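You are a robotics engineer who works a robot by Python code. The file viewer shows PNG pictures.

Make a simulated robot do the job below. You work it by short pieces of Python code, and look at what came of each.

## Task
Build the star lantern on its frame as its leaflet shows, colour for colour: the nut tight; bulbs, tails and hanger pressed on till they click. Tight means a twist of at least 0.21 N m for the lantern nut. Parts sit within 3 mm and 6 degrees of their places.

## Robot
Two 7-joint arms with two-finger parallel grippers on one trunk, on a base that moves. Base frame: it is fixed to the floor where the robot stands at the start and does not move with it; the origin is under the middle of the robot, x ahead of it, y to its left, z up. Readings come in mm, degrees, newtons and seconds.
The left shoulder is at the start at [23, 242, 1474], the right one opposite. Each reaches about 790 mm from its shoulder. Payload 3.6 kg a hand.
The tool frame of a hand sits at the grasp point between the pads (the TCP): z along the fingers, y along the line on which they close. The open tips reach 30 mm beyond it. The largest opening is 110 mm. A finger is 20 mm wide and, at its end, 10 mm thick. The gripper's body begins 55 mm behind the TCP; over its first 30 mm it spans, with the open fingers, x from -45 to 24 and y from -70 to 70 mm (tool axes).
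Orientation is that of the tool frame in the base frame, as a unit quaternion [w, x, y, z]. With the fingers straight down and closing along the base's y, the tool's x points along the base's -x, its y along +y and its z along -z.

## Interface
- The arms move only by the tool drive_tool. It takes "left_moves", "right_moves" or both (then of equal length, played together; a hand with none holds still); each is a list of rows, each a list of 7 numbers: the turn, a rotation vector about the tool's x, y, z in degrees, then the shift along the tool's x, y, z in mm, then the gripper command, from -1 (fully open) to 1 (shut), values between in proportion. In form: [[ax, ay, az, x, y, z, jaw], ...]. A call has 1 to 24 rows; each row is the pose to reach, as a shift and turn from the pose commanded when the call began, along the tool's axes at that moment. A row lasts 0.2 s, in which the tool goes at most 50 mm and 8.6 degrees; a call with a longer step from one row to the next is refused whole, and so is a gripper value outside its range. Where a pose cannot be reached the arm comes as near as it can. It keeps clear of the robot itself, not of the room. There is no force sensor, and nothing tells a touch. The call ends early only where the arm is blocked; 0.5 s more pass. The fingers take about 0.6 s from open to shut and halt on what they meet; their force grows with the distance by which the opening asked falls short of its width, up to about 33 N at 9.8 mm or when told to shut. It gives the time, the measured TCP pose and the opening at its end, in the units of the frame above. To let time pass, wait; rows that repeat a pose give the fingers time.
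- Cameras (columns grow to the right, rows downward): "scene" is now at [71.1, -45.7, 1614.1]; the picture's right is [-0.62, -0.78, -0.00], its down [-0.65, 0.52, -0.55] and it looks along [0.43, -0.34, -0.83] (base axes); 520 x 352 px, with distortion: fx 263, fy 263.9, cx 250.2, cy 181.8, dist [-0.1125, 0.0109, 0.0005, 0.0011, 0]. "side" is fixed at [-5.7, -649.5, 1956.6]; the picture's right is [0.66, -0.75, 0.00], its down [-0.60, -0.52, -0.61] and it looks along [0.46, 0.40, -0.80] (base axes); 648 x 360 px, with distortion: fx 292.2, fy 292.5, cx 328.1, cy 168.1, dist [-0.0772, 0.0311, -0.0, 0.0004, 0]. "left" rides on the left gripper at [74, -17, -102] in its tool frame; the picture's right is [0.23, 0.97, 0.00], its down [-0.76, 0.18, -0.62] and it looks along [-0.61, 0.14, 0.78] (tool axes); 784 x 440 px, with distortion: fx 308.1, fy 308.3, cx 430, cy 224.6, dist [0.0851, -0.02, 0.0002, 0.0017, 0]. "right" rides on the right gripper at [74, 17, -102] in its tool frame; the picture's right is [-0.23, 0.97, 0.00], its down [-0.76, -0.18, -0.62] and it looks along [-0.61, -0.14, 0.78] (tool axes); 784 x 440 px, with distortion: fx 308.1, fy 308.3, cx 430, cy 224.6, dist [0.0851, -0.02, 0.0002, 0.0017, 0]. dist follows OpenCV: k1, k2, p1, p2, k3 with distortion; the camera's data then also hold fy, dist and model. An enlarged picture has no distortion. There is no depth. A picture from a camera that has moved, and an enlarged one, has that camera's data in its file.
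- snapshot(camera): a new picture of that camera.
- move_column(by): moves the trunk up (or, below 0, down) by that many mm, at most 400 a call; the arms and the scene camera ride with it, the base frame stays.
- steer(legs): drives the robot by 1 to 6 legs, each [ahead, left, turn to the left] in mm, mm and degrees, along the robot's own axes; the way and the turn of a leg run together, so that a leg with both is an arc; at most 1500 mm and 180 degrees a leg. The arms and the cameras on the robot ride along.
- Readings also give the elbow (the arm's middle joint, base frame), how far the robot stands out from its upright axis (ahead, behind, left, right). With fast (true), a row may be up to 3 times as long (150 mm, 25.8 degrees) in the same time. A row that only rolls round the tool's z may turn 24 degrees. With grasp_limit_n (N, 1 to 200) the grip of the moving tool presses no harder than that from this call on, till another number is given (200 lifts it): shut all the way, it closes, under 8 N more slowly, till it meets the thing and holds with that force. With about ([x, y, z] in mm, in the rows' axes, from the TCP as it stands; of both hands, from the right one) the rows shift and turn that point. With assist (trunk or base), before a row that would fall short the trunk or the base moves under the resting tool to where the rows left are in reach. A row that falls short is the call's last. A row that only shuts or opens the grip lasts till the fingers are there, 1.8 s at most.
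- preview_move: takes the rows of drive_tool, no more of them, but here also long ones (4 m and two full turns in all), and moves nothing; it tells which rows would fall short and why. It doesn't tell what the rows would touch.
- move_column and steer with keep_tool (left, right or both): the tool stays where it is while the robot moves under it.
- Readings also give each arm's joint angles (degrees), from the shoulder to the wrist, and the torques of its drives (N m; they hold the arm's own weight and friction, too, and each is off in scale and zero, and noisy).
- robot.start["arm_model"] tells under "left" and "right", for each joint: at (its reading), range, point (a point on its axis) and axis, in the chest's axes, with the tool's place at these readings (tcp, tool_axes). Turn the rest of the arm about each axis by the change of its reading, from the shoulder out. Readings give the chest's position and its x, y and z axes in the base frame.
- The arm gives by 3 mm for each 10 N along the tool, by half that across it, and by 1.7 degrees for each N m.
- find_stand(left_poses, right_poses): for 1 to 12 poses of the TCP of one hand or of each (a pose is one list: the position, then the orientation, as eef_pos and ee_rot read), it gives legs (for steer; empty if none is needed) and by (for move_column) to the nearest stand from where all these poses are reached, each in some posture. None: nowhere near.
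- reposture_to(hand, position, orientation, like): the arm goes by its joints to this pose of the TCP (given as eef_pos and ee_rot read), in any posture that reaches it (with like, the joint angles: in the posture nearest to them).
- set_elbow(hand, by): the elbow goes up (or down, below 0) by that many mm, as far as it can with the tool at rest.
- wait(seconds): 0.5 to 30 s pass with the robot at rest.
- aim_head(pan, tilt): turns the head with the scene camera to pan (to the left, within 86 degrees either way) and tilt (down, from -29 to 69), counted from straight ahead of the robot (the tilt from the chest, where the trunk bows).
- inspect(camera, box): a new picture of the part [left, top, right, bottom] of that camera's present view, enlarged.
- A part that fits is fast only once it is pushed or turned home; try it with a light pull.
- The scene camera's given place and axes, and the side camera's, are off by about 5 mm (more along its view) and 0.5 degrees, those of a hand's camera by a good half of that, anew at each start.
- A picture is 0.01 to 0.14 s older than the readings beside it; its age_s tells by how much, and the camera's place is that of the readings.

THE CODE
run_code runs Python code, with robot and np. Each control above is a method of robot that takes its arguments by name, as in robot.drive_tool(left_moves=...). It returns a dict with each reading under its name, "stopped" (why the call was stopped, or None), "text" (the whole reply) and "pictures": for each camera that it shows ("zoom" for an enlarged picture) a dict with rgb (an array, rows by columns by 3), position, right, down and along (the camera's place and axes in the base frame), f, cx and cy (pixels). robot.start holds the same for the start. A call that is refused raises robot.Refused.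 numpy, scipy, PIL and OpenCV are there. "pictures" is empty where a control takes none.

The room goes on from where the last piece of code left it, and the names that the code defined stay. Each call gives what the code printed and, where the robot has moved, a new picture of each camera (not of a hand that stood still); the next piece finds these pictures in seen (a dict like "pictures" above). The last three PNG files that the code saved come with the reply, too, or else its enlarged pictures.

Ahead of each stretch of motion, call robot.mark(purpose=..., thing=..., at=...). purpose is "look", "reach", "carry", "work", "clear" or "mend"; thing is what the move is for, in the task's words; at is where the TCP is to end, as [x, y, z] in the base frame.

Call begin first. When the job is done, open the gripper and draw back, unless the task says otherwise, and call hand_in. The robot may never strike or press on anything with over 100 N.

Request:
begin()

```text
The code runs in /workdir/runs/start0.
t: 0.0
left_eef_pos: [348.8, -1.0, 1144.0]
left_ee_rot: [0.0, 0.0, 1.0, 0.0]
left_grip_width: 109.8
left_joint angles: [49.8, 10.5, -70.5, 100.6, 100.2, -132.7, 126.6]
left_joint torques: [9.65, -2.77, 5.32, 5.55, 0.07, -0.03, 0.07]
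left_elbow: [266.9, 270.2, 1280.3]
right_eef_pos: [167.9, -677.6, 1081.3]
right_ee_rot: [0.0, 0.001, 1.0, -0.001]
right_grip_width: 110.1
right_joint angles: [-37.7, 55.2, 38.7, 78.6, 93.7, -96.5, -2.0]
right_joint torques: [0.47, 12.28, 6.79, 1.92, 0.04, 0.01, 0.03]
right_elbow: [-58.1, -508.1, 1329.9]
trunk travel left (down, up): [-587.0, 176.0]
robot x, y, heading: [-2.3, -0.6, -0.1]
stands out: [407.0, 279.0, 330.0, 748.0]
chest position: [3.5, 0.1, 1472.7]
chest axes: [[1.0, 0.0, -0.0089], [0.0, 1.0, 0.0003], [0.0089, -0.0003, 1.0]]
head pan, tilt: [-38.6, 56.5]
at 0 s; pictures: scene, right, left, side
```

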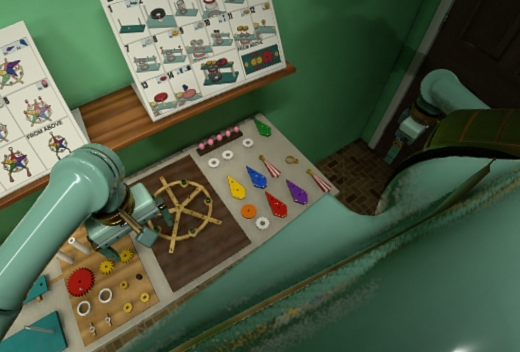

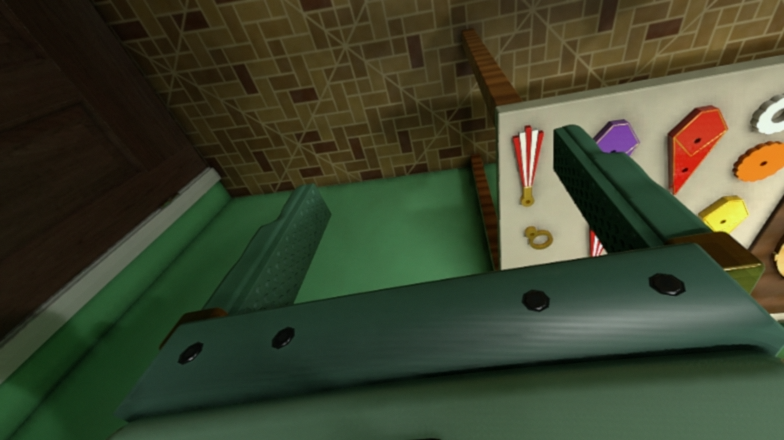

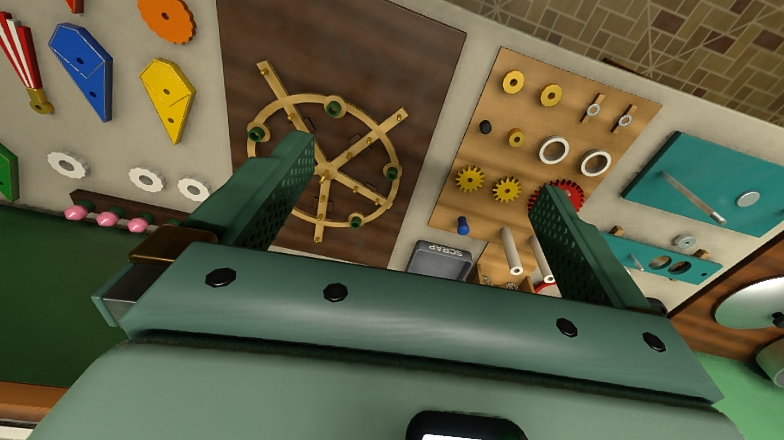

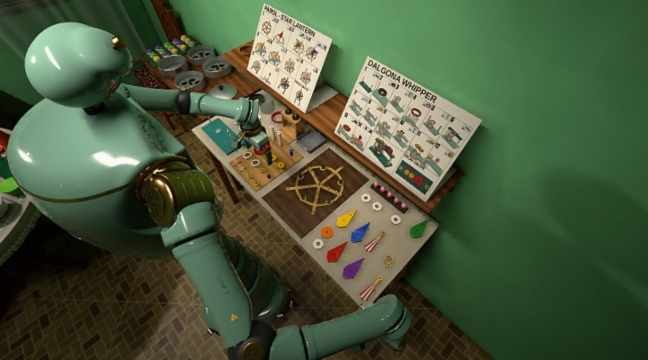

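```python
r=robot.inspect(camera="side", box=[240,0,345,115])
print(r['text'])
r=robot.inspect(camera="side", box=[270,140,450,310])
r=robot.inspect(camera="scene", box=[140,110,340,290])
print(robot.start.keys())
print(robot.start['arm_model'])
```

```text
3.00 times; it has an f, cx and cy of its own
dict_keys(['stopped', 'text', 't', 'left_eef_pos', 'left_ee_rot', 'left_grip_width', 'left_joint angles', 'left_joint torques', 'left_elbow', 'right_eef_pos', 'right_ee_rot', 'right_grip_width', 'right_joint angles', 'right_joint torques', 'right_elbow', 'trunk travel left (down, up)', 'robot x, y, heading', 'stands out', 'chest position', 'chest axes', 'head pan, tilt', 'pictures', 'arm_model'])
{'left': {'at': [49.83, 10.46, -70.46, 100.61, 100.15, -132.69, 126.62], 'range': [[-66.0, 170.0], [-23.0, 147.0], [-147.0, 147.0], [2.0, 144.0], [-164.0, 164.0], [-164.0, 164.0], [-172.0, 172.0]], 'point': [[19.7, 174.1, 0.2], [19.7, 242.1, 0.2], [90.0, 259.1, -59.2], [264.3, 271.7, -193.4], [306.3, 184.9, -186.9], [345.9, -0.1, -136.0], [346.3, -0.1, -191.0]], 'axis': [[0.0, -1.0, 0.0003], [0.6448, 0.0002, 0.7643], [-0.7516, -0.1814, 0.6342], [-0.5613, -0.3291, -0.7594], [-0.2021, 0.9443, -0.2598], [-0.6995, 0.516, 0.4944], [-0.0083, -0.0001, 1.0]], 'slides': [False, False, False, False, False, False, False], 'tcp': [347.5, 0.0, -326.0], 'tool_axes': [[-1.0, -0.0007, -0.0083], [-0.0007, 1.0, 0.0001], [0.0083, 0.0001, -1.0]]}, 'right': {'at': [-37.65, 55.17, 38.71, 78.62, 93.68, -96.47, -1.99], 'range': [[-66.0, 170.0], [-23.0, 147.0], [-147.0, 147.0], [2.0, 144.0], [-164.0, 164.0], [-164.0, 164.0], [-172.0, 172.0]], 'point': [[19.7, -173.3, 0.3], [19.7, -241.3, 0.3], [-13.0, -318.2, -42.0], [-62.0, -507.9, -142.8], [0.5, -576.5, -169.8], [165.8, -676.8, -200.7], [166.3, -676.8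, -255.7]], 'axis': [[0.0, -1.0, 0.0003], [-0.7919, 0.0002, 0.6107], [-0.3488, -0.821, -0.4521], [-0.104, -0.4454, 0.8892], [0.8443, -0.5121, -0.1577], [-0.0261, -0.866, -0.4994], [0.0087, -0.0012, -1.0]], 'slides': [False, False, False, False, False, False, False], 'tcp': [167.5, -677.0, -390.7], 'tool_axes': [[-1.0, 0.0006, -0.0087], [0.0006, 1.0, -0.0012], [0.0087, -0.0012, -1.0]]}}
at 0 s; pictures: 002_zoom.png, 003_zoom.png, 004_zoom.png
```

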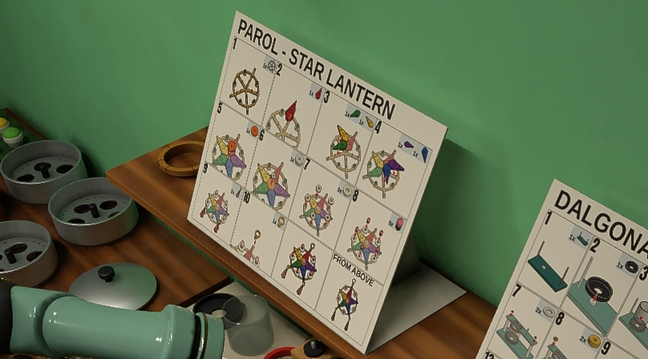

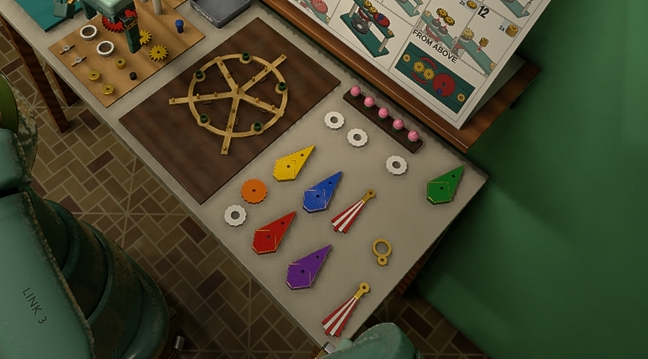

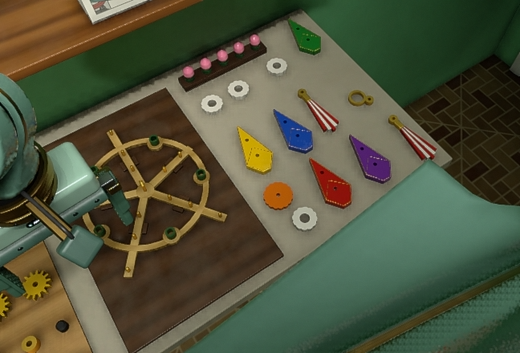

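```python
robot.mark(purpose="look", thing="star lantern leaflet", at=[348.8,-1,1144])
r=robot.aim_head(pan=14, tilt=32)
print(r['text'])
```

```text
t: 1.6
left_eef_pos: [348.8, -1.0, 1144.0]
left_ee_rot: [0.0, 0.0, 1.0, 0.0]
left_grip_width: 109.8
left_joint angles: [49.8, 10.5, -70.5, 100.6, 100.2, -132.7, 126.6]
left_joint torques: [9.6, -2.71, 5.37, 5.61, 0.07, -0.05, 0.06]
left_elbow: [266.9, 270.2, 1280.3]
right_eef_pos: [167.9, -677.6, 1081.3]
right_ee_rot: [0.0, 0.001, 1.0, -0.001]
right_grip_width: 110.1
right_joint angles: [-37.7, 55.2, 38.7, 78.6, 93.7, -96.5, -2.0]
right_joint torques: [0.89, 12.19, 6.72, 1.89, 0.01, 0.02, 0.02]
right_elbow: [-58.1, -508.1, 1329.9]
trunk travel left (down, up): [-587.0, 176.0]
robot x, y, heading: [-2.3, -0.6, -0.1]
stands out: [407.0, 279.0, 330.0, 748.0]
chest position: [3.6, 0.1, 1472.7]
chest axes: [[1.0, 0.0, -0.0089], [0.0, 1.0, 0.0003], [0.0089, -0.0003, 1.0]]
head pan, tilt: [14.1, 32.1]
at 2 s; pictures: scene, side
```

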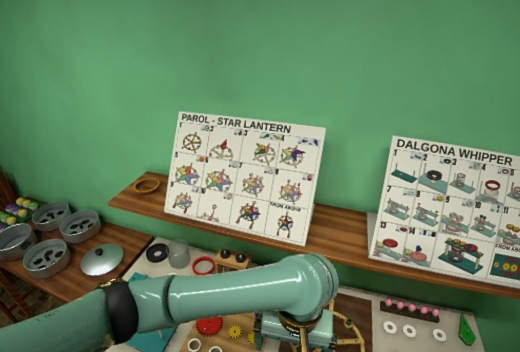

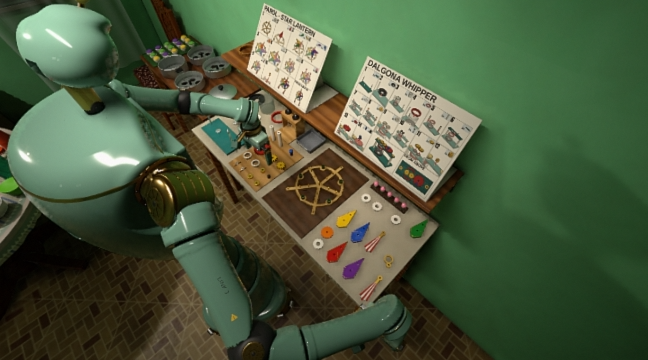

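```python
import cv2
from PIL import Image
def zoom(cam, box, name=None, up=2):
    r=robot.inspect(camera=cam, box=[int(b) for b in box])
    p=r['pictures']['zoom']
    if name:
        im=Image.fromarray(p['rgb'])
        im=im.resize((im.width*up,im.height*up),Image.LANCZOS); im.save(name)
    return p
p=zoom("scene",[168,112,255,171],'a.png')
p=zoom("scene",[240,120,327,179],'b.png')
p=zoom("scene",[162,155,249,214],'c.png')
print({k:v for k,v in p.items() if k!='rgb'}, p['rgb'].shape)
```

```text
{'position': array([ 104.2,   22. , 1649.9]), 'right': array([ 2.433e-01, -9.700e-01, -3.000e-04]), 'down': array([-0.5152, -0.129 , -0.8473]), 'along': array([ 0.8218,  0.2063, -0.5311]), 'f': 1546.4, 'cx': 526.8, 'cy': 160.6, 'age_s': 0.018} (353, 520, 3)
at 2 s; pictures: a.png, b.png, c.png
```

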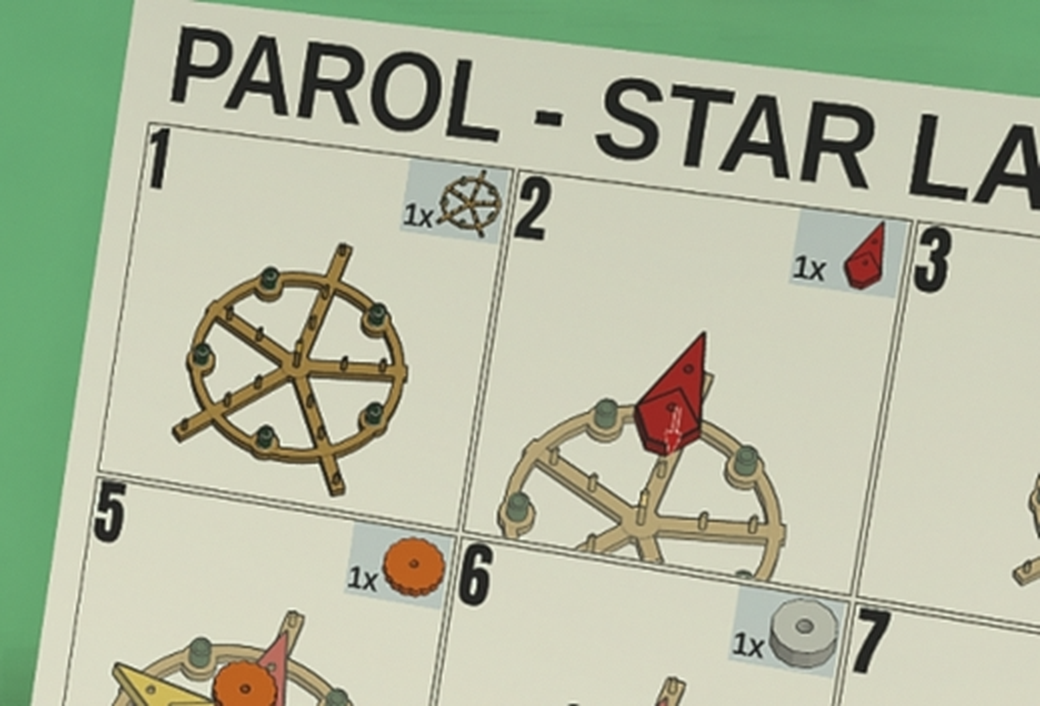

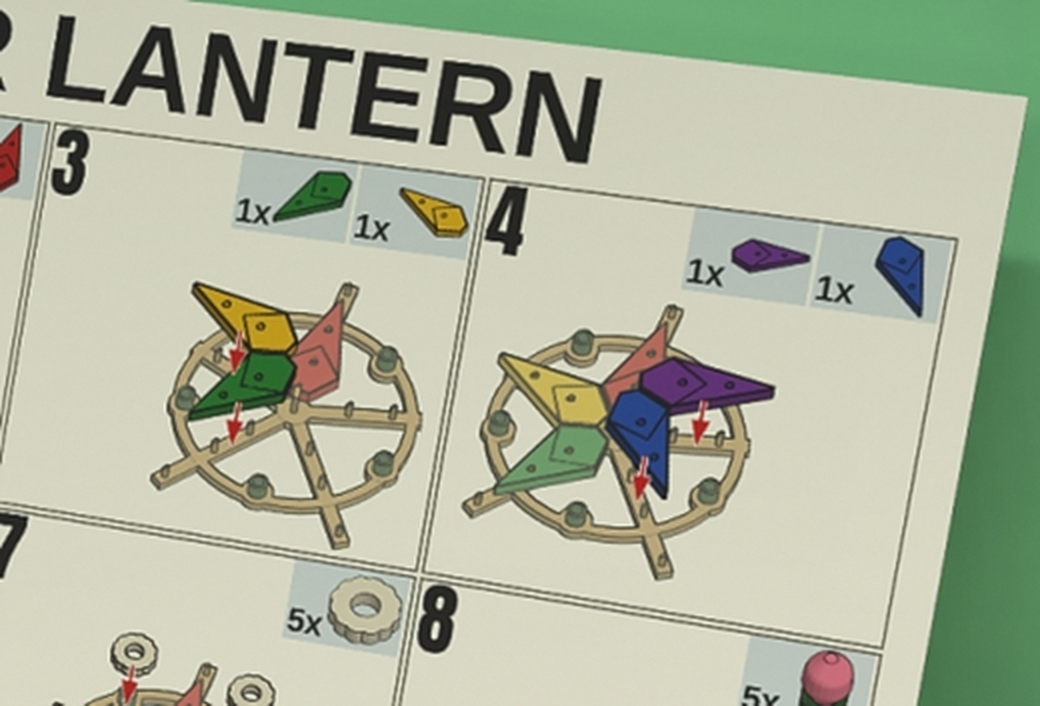

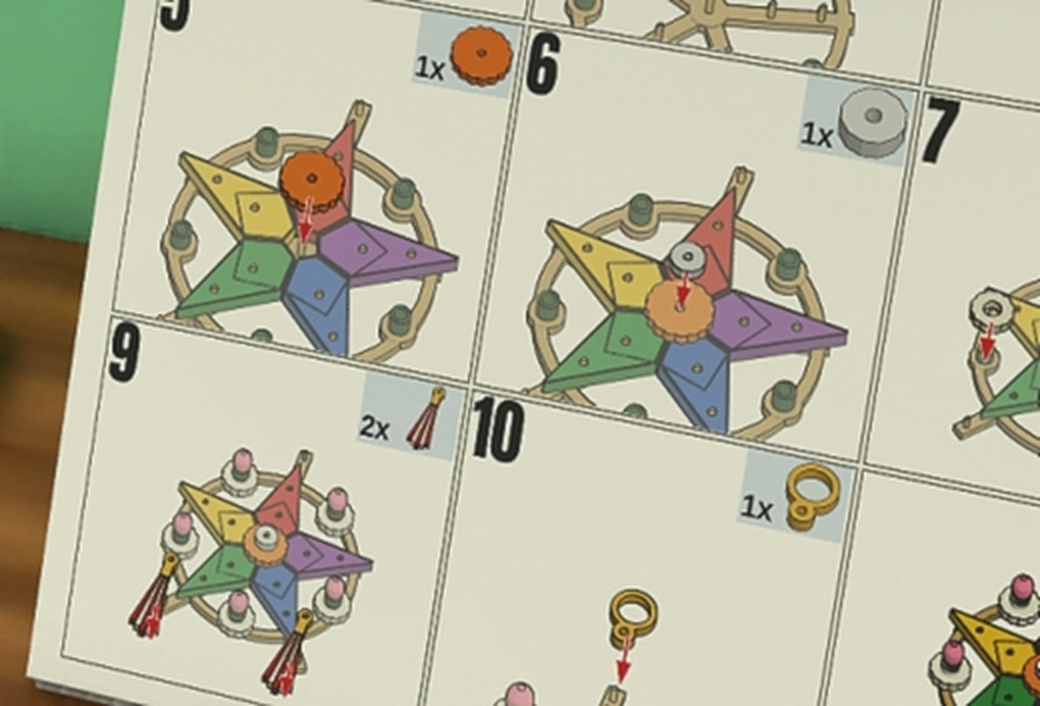

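```python
p=zoom("scene",[232,160,319,219],'a.png')
p=zoom("scene",[225,192,312,251],'b.png')
p=zoom("scene",[160,180,247,239],'c.png')
```

```text
at 2 s; pictures: a.png, b.png, c.png
```

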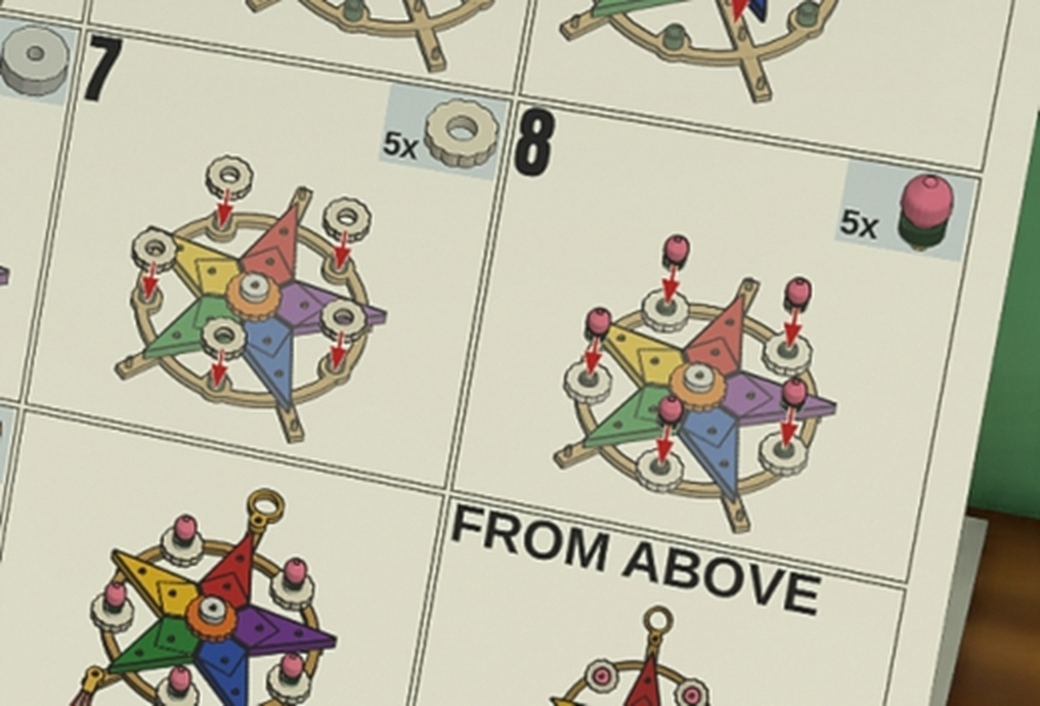

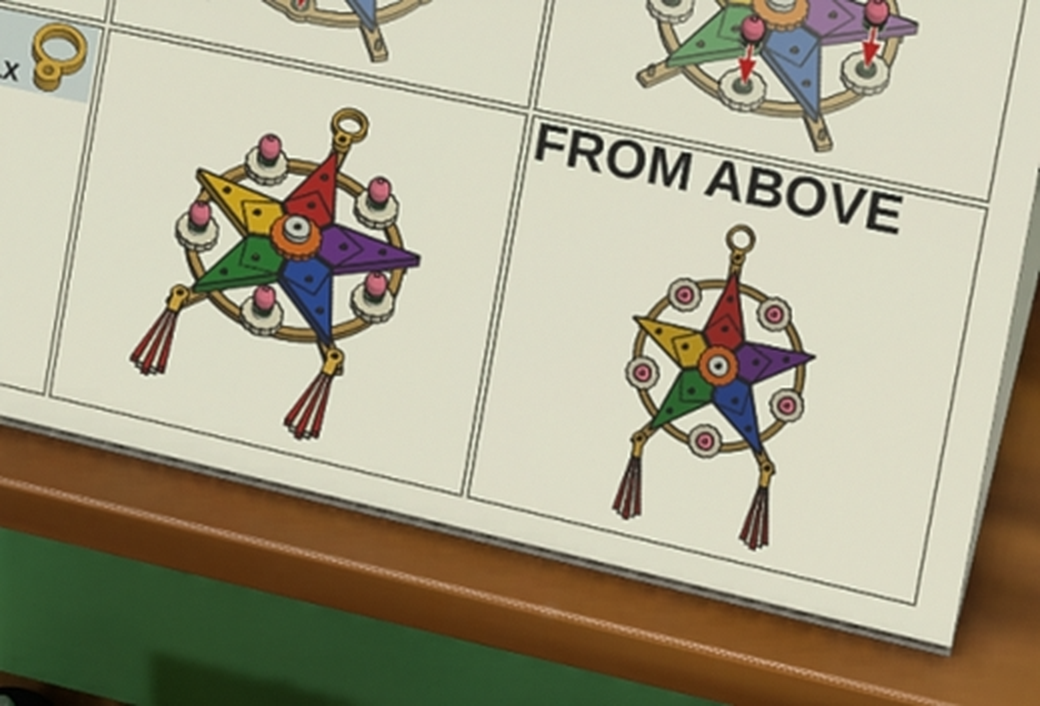

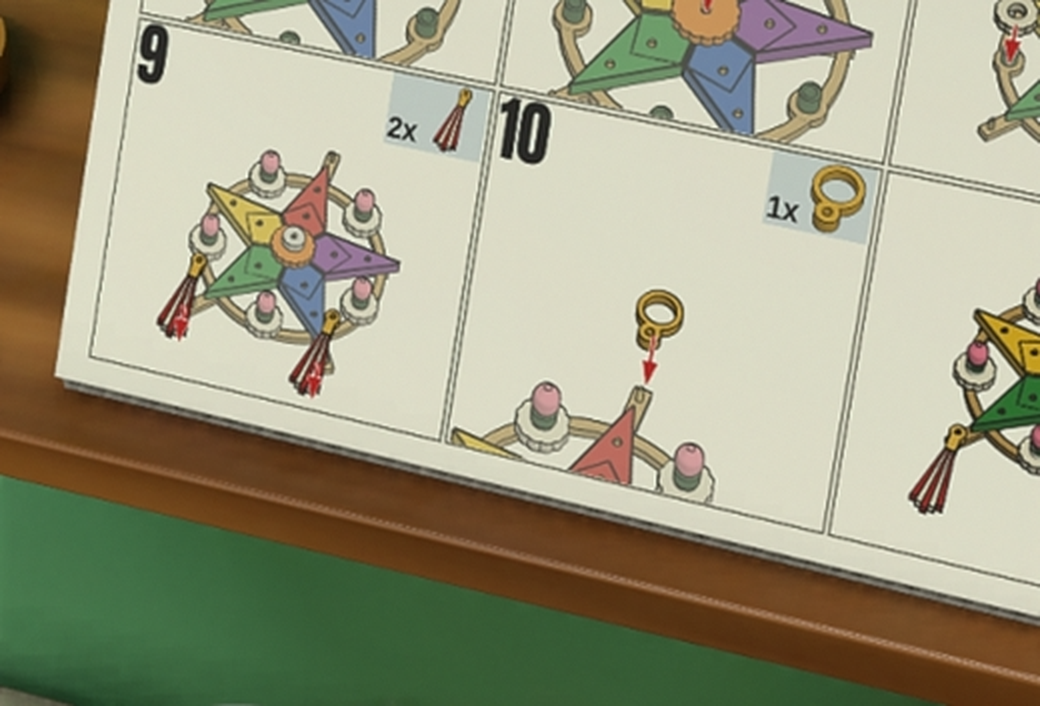

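```python
LF=zoom("scene",[262,198,312,246],'a.png')
p=zoom("side",[190,90,330,200],'b.png')
p=zoom("left",[400,20,784,330],'c.png')
```

```text
at 2 s; pictures: a.png, b.png, c.png
```

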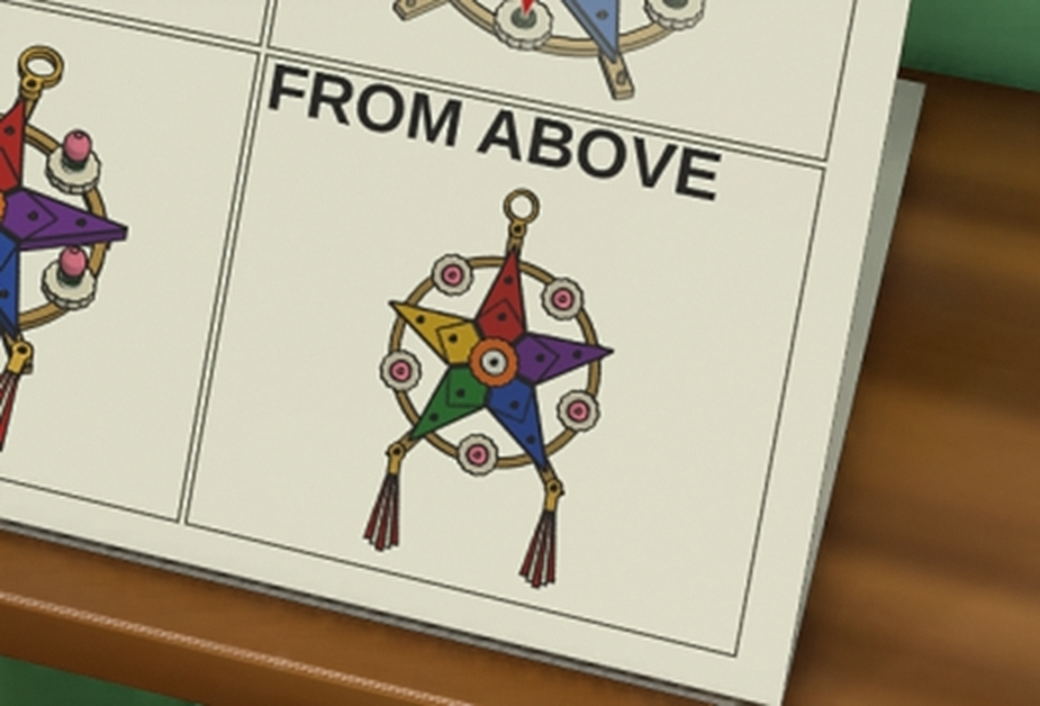

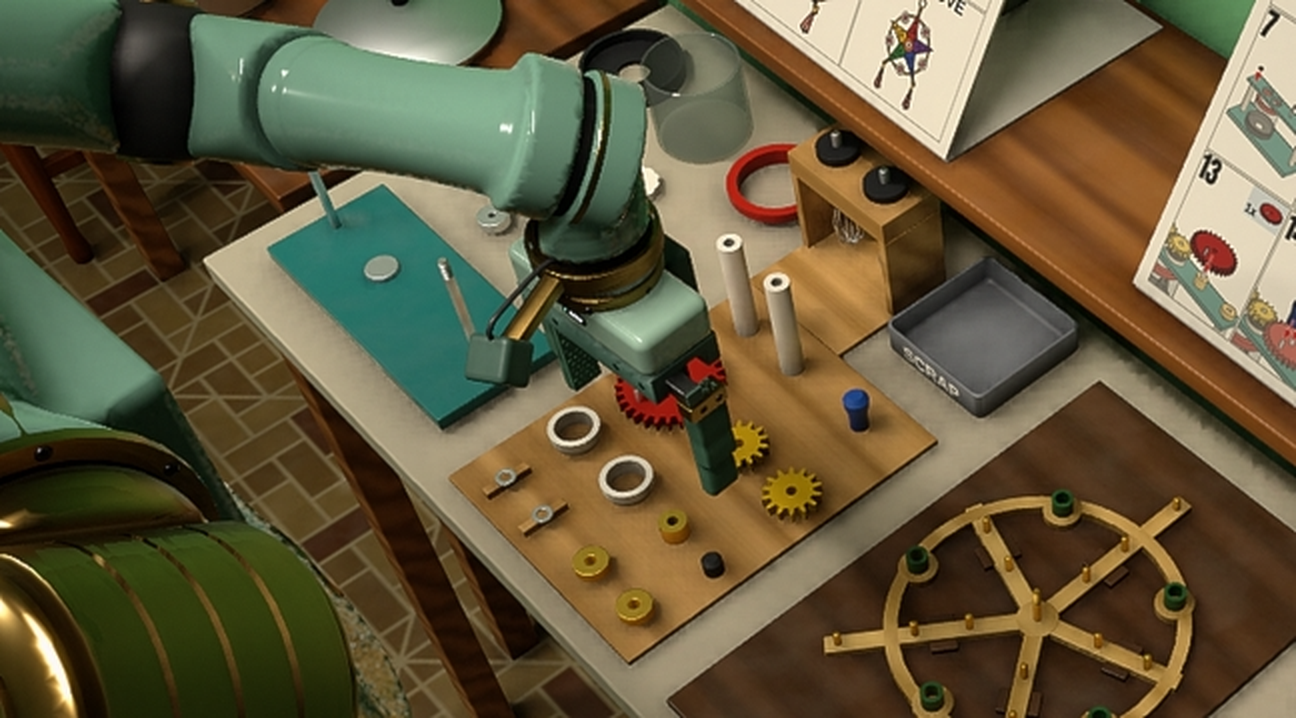

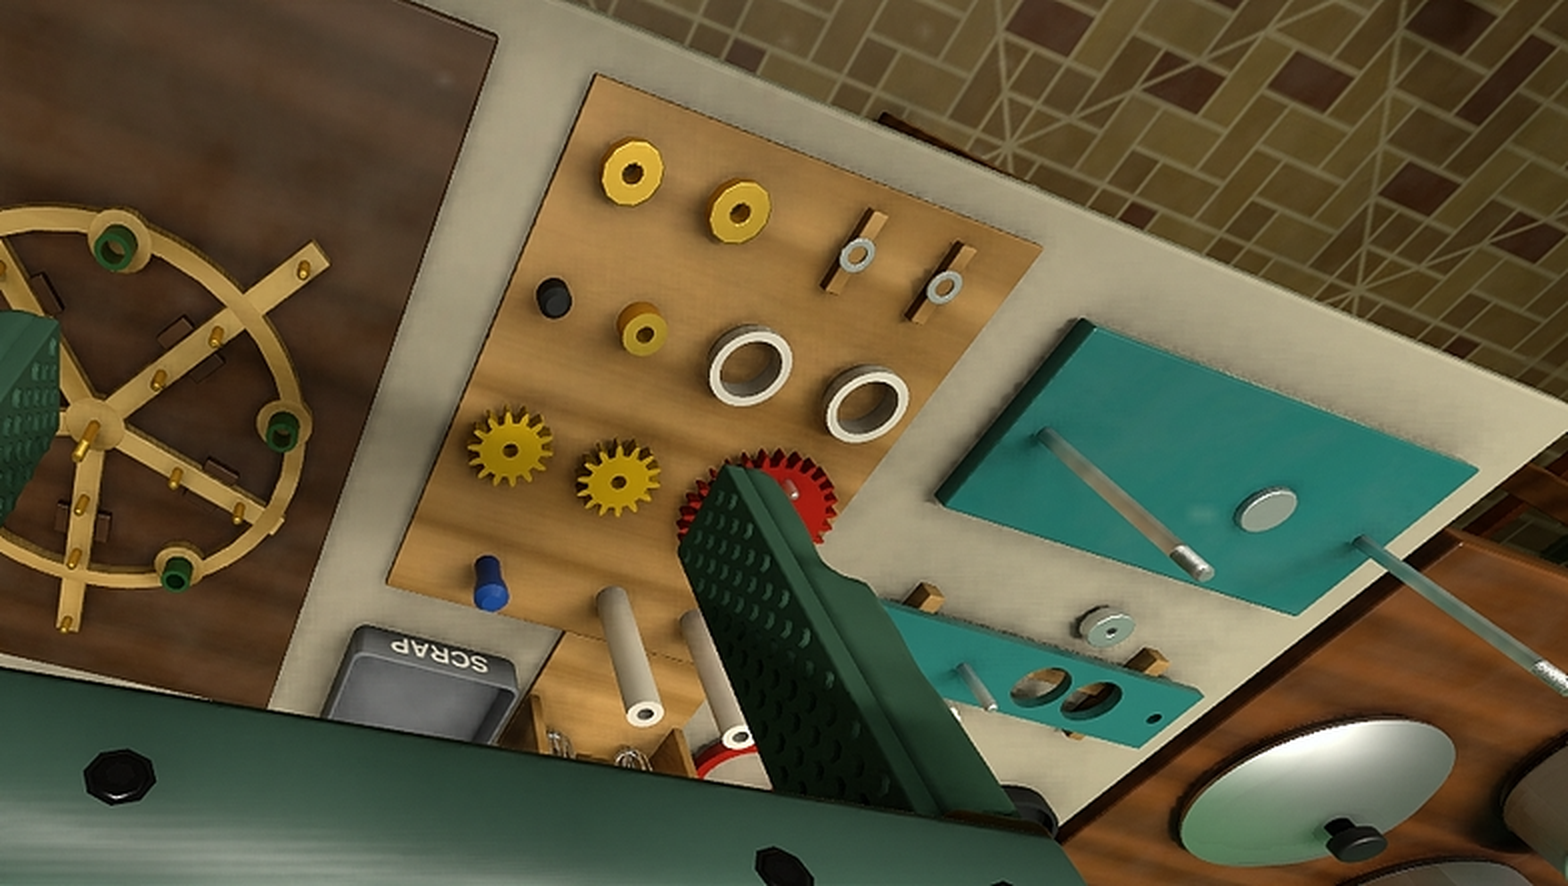

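```python
p=zoom("side",[225,98,285,132],'a.png')
p=zoom("left",[620,205,750,280],'b.png')
p=zoom("scene",[120,230,260,330],'c.png')
```

```text
at 2 s; pictures: a.png, b.png, c.png
```

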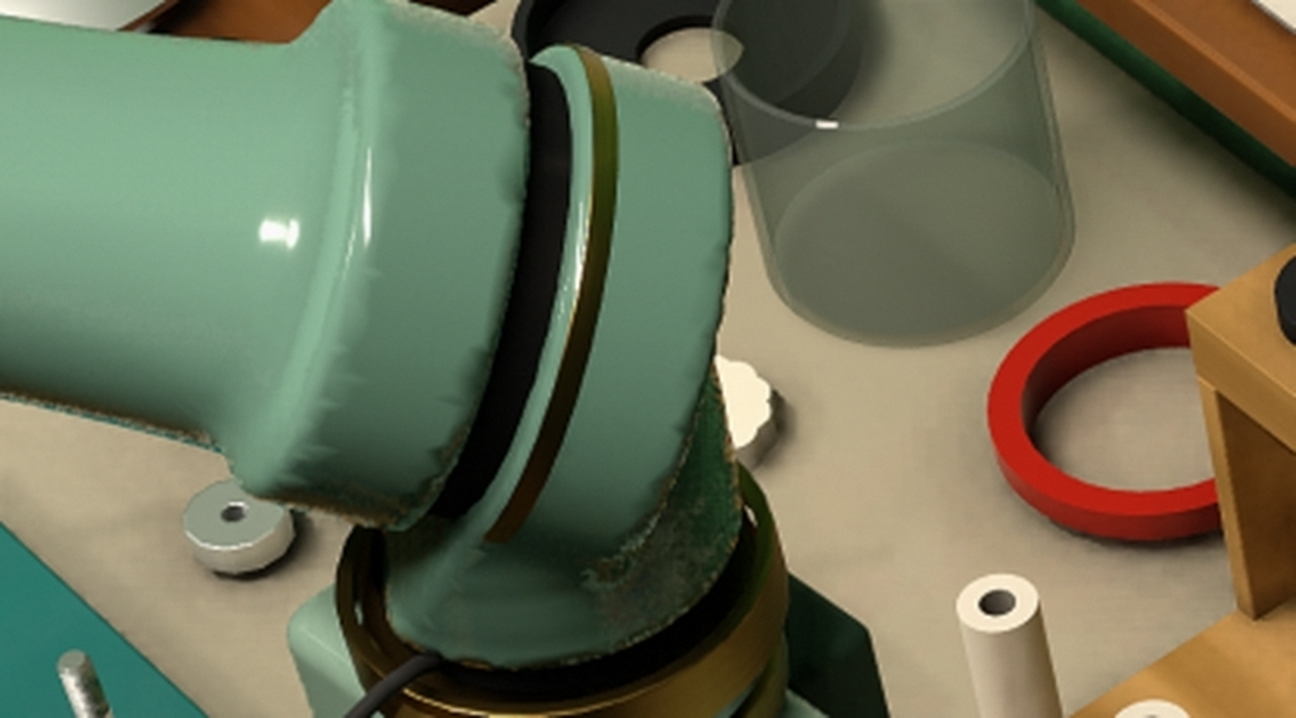

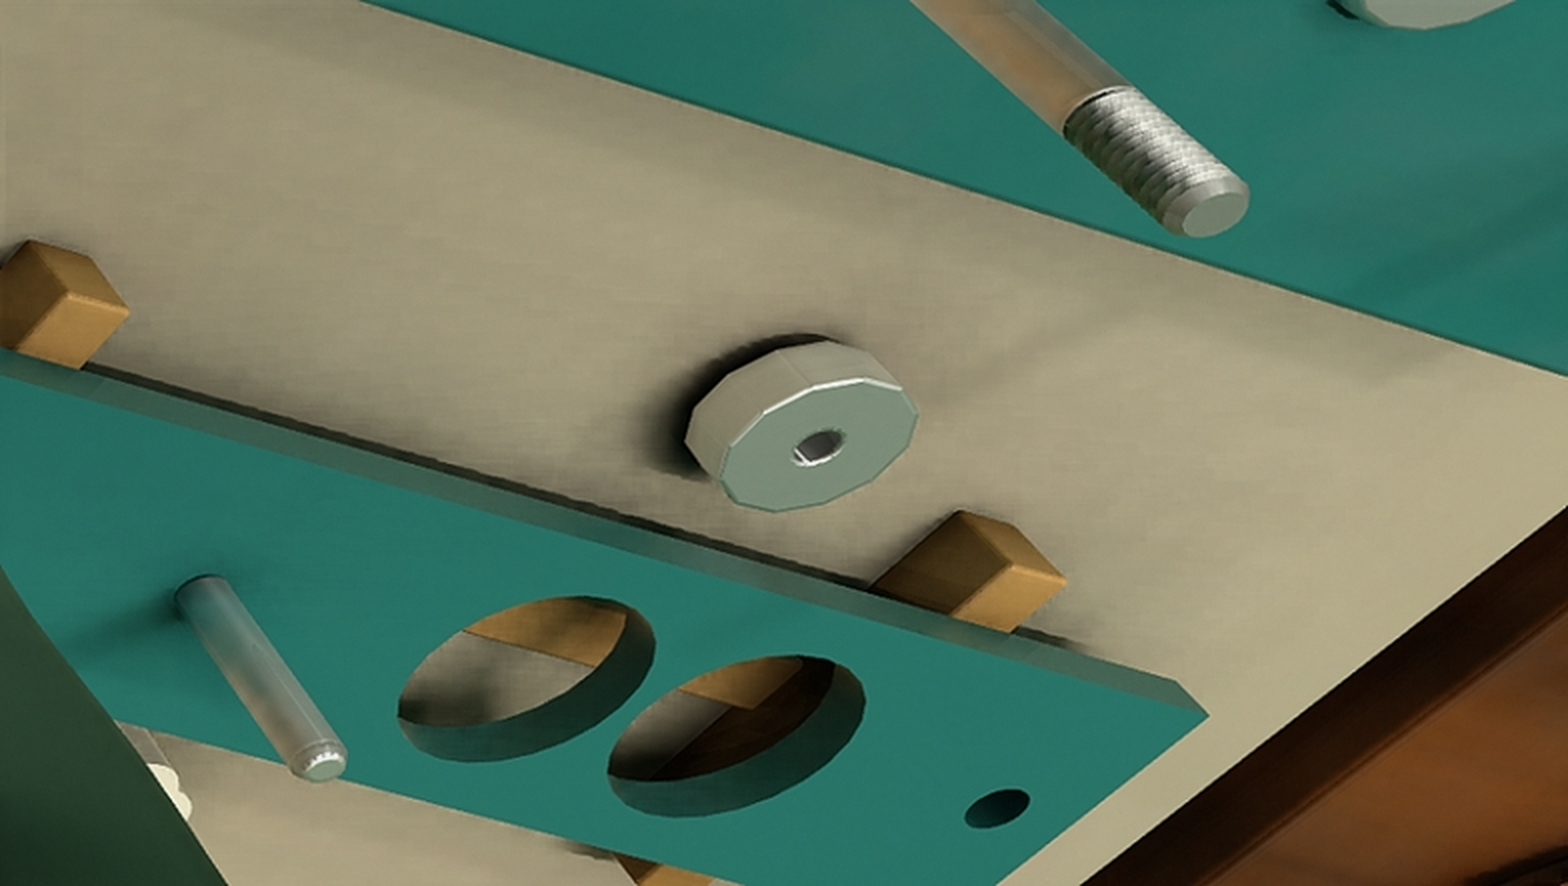

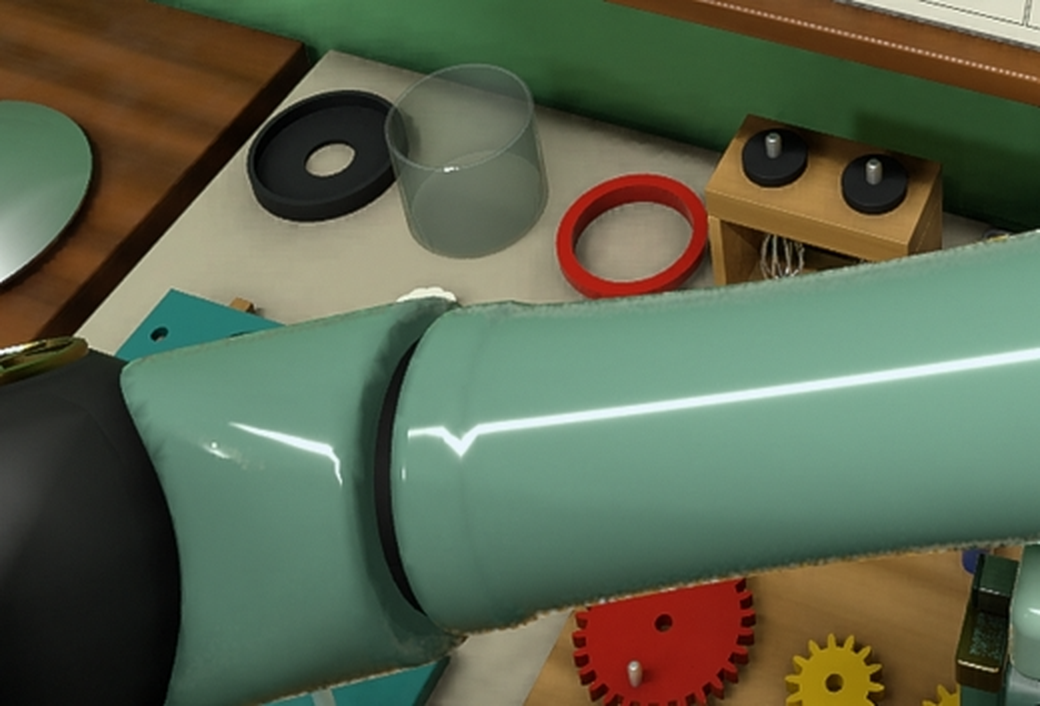

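```python
import pickle
from scipy.spatial.transform import Rotation as Rot
def cam(p):
    R=np.array([p['right'],p['down'],p['along']]).T
    return np.array(p['position']),R
def ray(p,u,v):
    o,R=cam(p)
    if 'dist' in p and p['dist'] is not None:
        K=np.array([[p['f'],0,p['cx']],[0,p.get('fy',p['f']),p['cy']],[0,0,1.]])
        x,y=cv2.undistortPoints(np.array([[[u,v]]],float),K,np.array(p['dist'],float))[0,0]
    else:
        x,y=(u-p['cx'])/p['f'],(v-p['cy'])/p['f']
    d=R@np.array([x,y,1.]); return o,d/np.linalg.norm(d)
def onz(p,u,v,z):
    o,d=ray(p,u,v); return o+d*(z-o[2])/d[2]
def tri(*obs):
    A=np.zeros((3,3));b=np.zeros(3);rs=[]
    for p,u,v in obs:
        o,d=ray(p,u,v);M=np.eye(3)-np.outer(d,d);A+=M;b+=M@o;rs.append((o,d))
    X=np.linalg.solve(A,b)
    return X,[round(float(np.linalg.norm(np.cross(X-o,d))),2) for o,d in rs]
def proj(p,X):
    o,R=cam(p);X=np.atleast_2d(X);c=(X-o)@R
    x,y=c[:,0]/c[:,2],c[:,1]/c[:,2]
    if 'dist' in p and p['dist'] is not None:
        k1,k2,p1,p2,k3=p['dist'];r2=x*x+y*y;g=1+k1*r2+k2*r2*r2+k3*r2**3
        x,y=x*g+2*p1*x*y+p2*(r2+2*x*x),y*g+p1*(r2+2*y*y)+2*p2*x*y
    return np.c_[p['f']*x+p['cx'],p.get('fy',p['f'])*y+p['cy']]
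np.set_printoptions(precision=2,suppress=True,linewidth=160)
s=robot.snapshot(camera='left')
print(s['text'])
print({k:v for k,v in s['pictures']['left'].items() if k!='rgb'})
L0a=zoom("left",[230,45,430,255],'a.png')
L0b=zoom("left",[0,0,230,240],'b.png')
R0a=zoom("right",[490,90,784,280],'c.png')
for p in (L0a,L0b,R0a): print({k:v for k,v in p.items() if k!='rgb'},p['rgb'].shape)
```

```text
taken
{'position': array([ 273. ,  -18.6, 1245.8]), 'right': array([-0.23,  0.97,  0.  ]), 'down': array([0.76, 0.18, 0.62]), 'along': array([ 0.61,  0.14, -0.78]), 'f': 308.1, 'cx': 430.0, 'cy': 224.6, 'fy': 308.3, 'dist': array([ 0.09, -0.02,  0.  ,  0.  ,  0.  ]), 'model': 'radial', 'age_s': 0.035}
{'position': array([ 273. ,  -18.6, 1245.8]), 'right': array([-0.23,  0.97,  0.  ]), 'down': array([0.76, 0.18, 0.62]), 'along': array([ 0.61,  0.14, -0.78]), 'f': 665.1, 'cx': 601.8, 'cy': 377.8, 'age_s': 0.035} (443, 784, 3)
{'position': array([ 273. ,  -18.6, 1245.8]), 'right': array([-0.23,  0.97,  0.  ]), 'down': array([0.76, 0.18, 0.62]), 'along': array([ 0.61,  0.14, -0.78]), 'f': 600.3, 'cx': 780.2, 'cy': 414.2, 'age_s': 0.035} (443, 784, 3)
{'position': array([  96.4, -661.3, 1182.7]), 'right': array([ 0.23,  0.97, -0.  ]), 'down': array([ 0.76, -0.18,  0.62]), 'along': array([ 0.61, -0.14, -0.78]), 'f': 730.1, 'cx': -67.3, 'cy': 313.0, 'age_s': 0.034} (443, 784, 3)
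at 2 s; pictures: a.png, b.png, c.png
```

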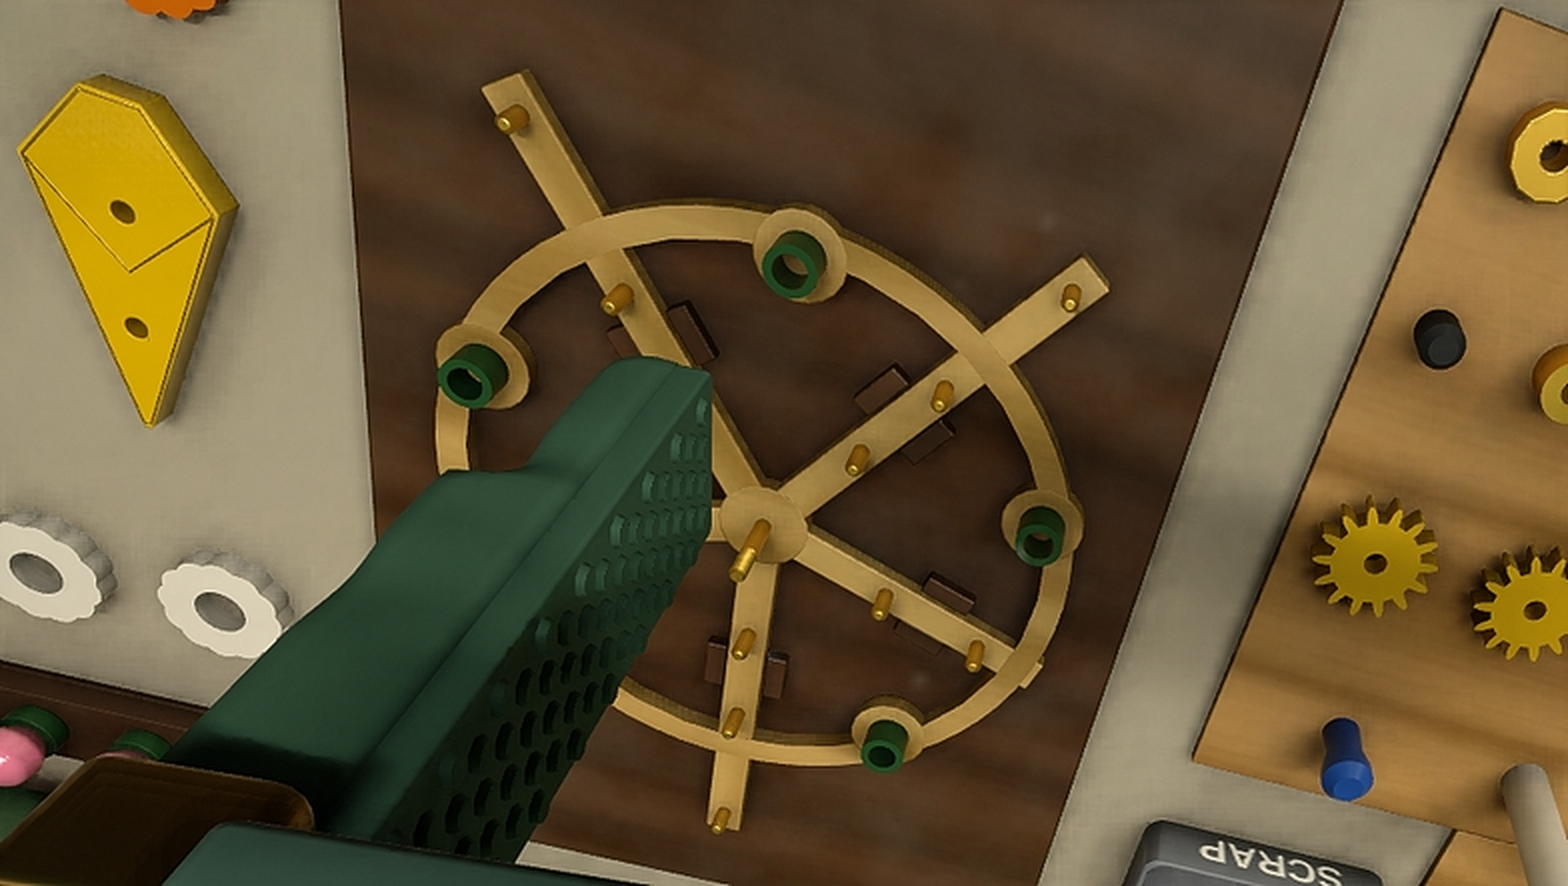

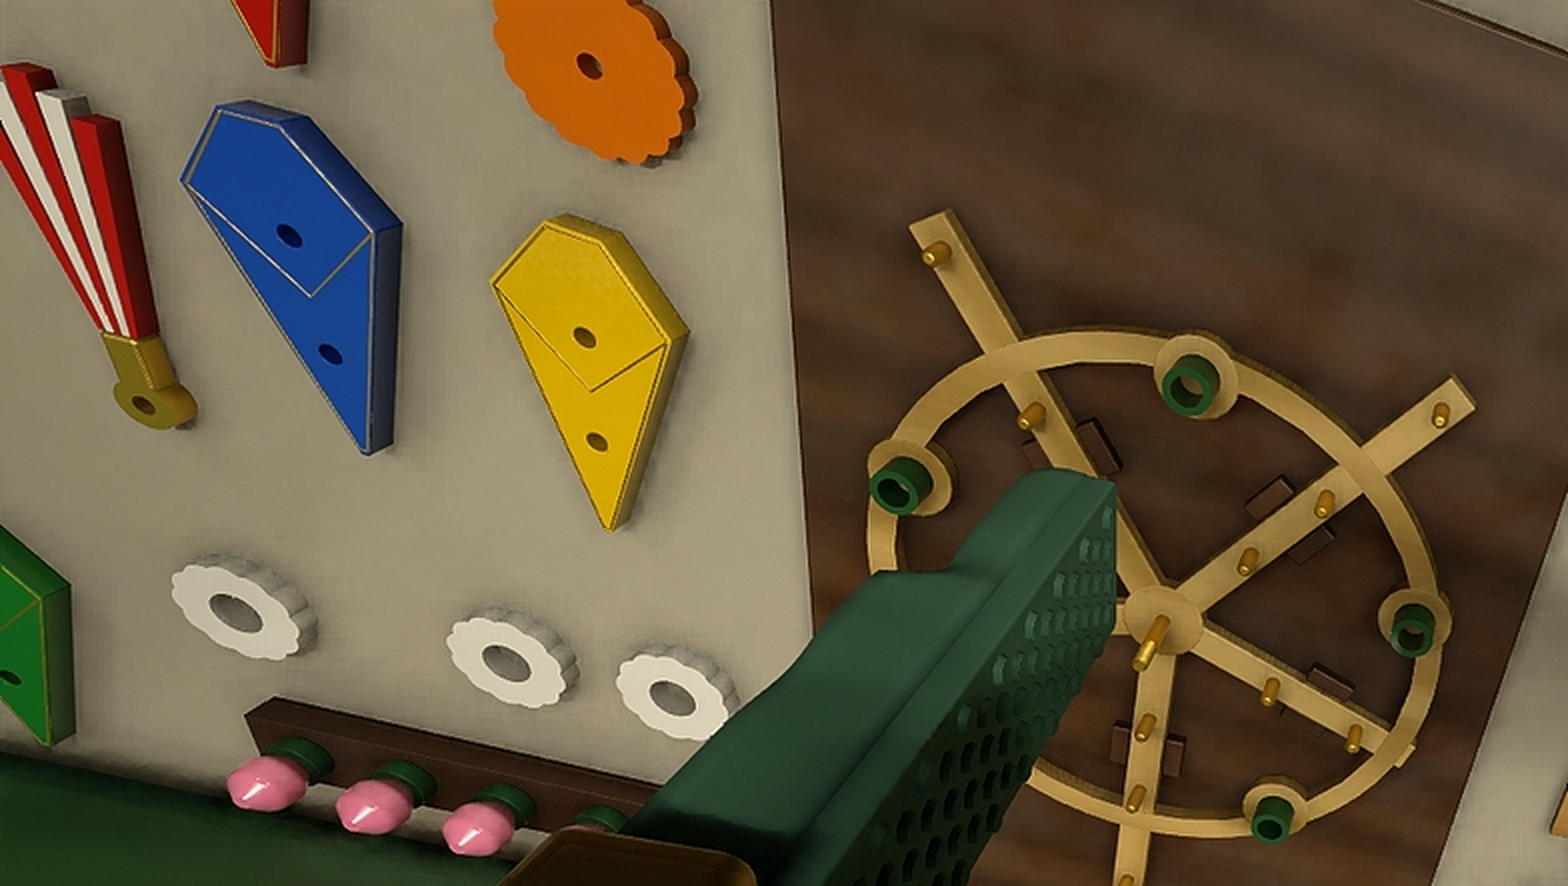

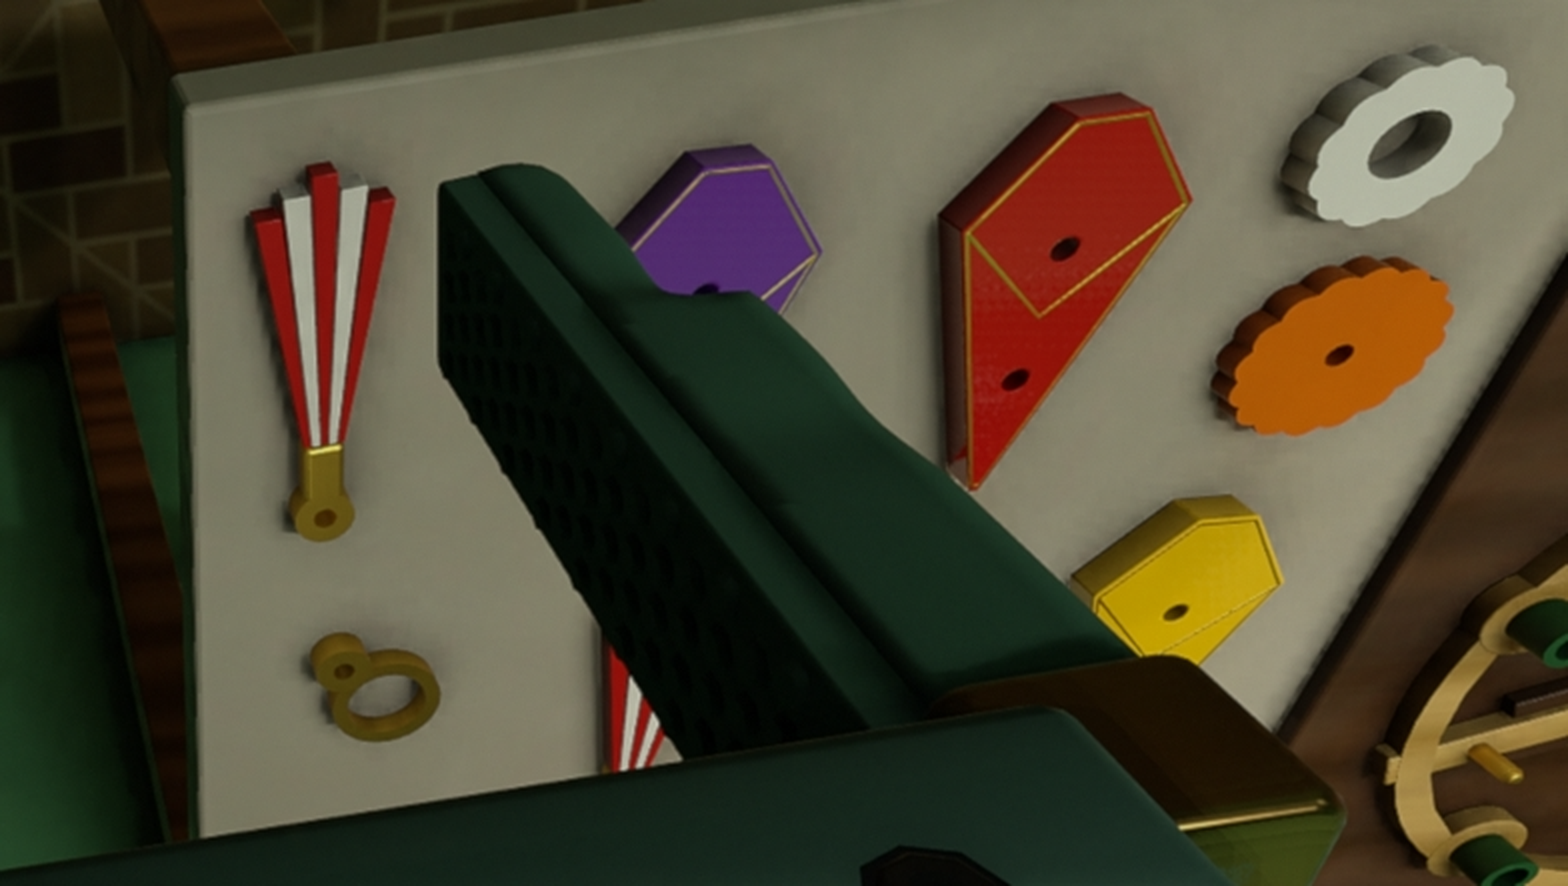

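```python
robot.mark(purpose="look", thing="lantern frame and parts", at=[348.8,-1,1144])
r=robot.aim_head(pan=-32, tilt=58)
S1a=zoom("scene",[150,150,260,260],'a.png')
S1b=zoom("scene",[220,110,370,260],'b.png')
D1a=zoom("side",[270,140,378,230],'c.png')
```

```text
at 3 s; pictures: scene, side, a.png, b.png, c.png
```

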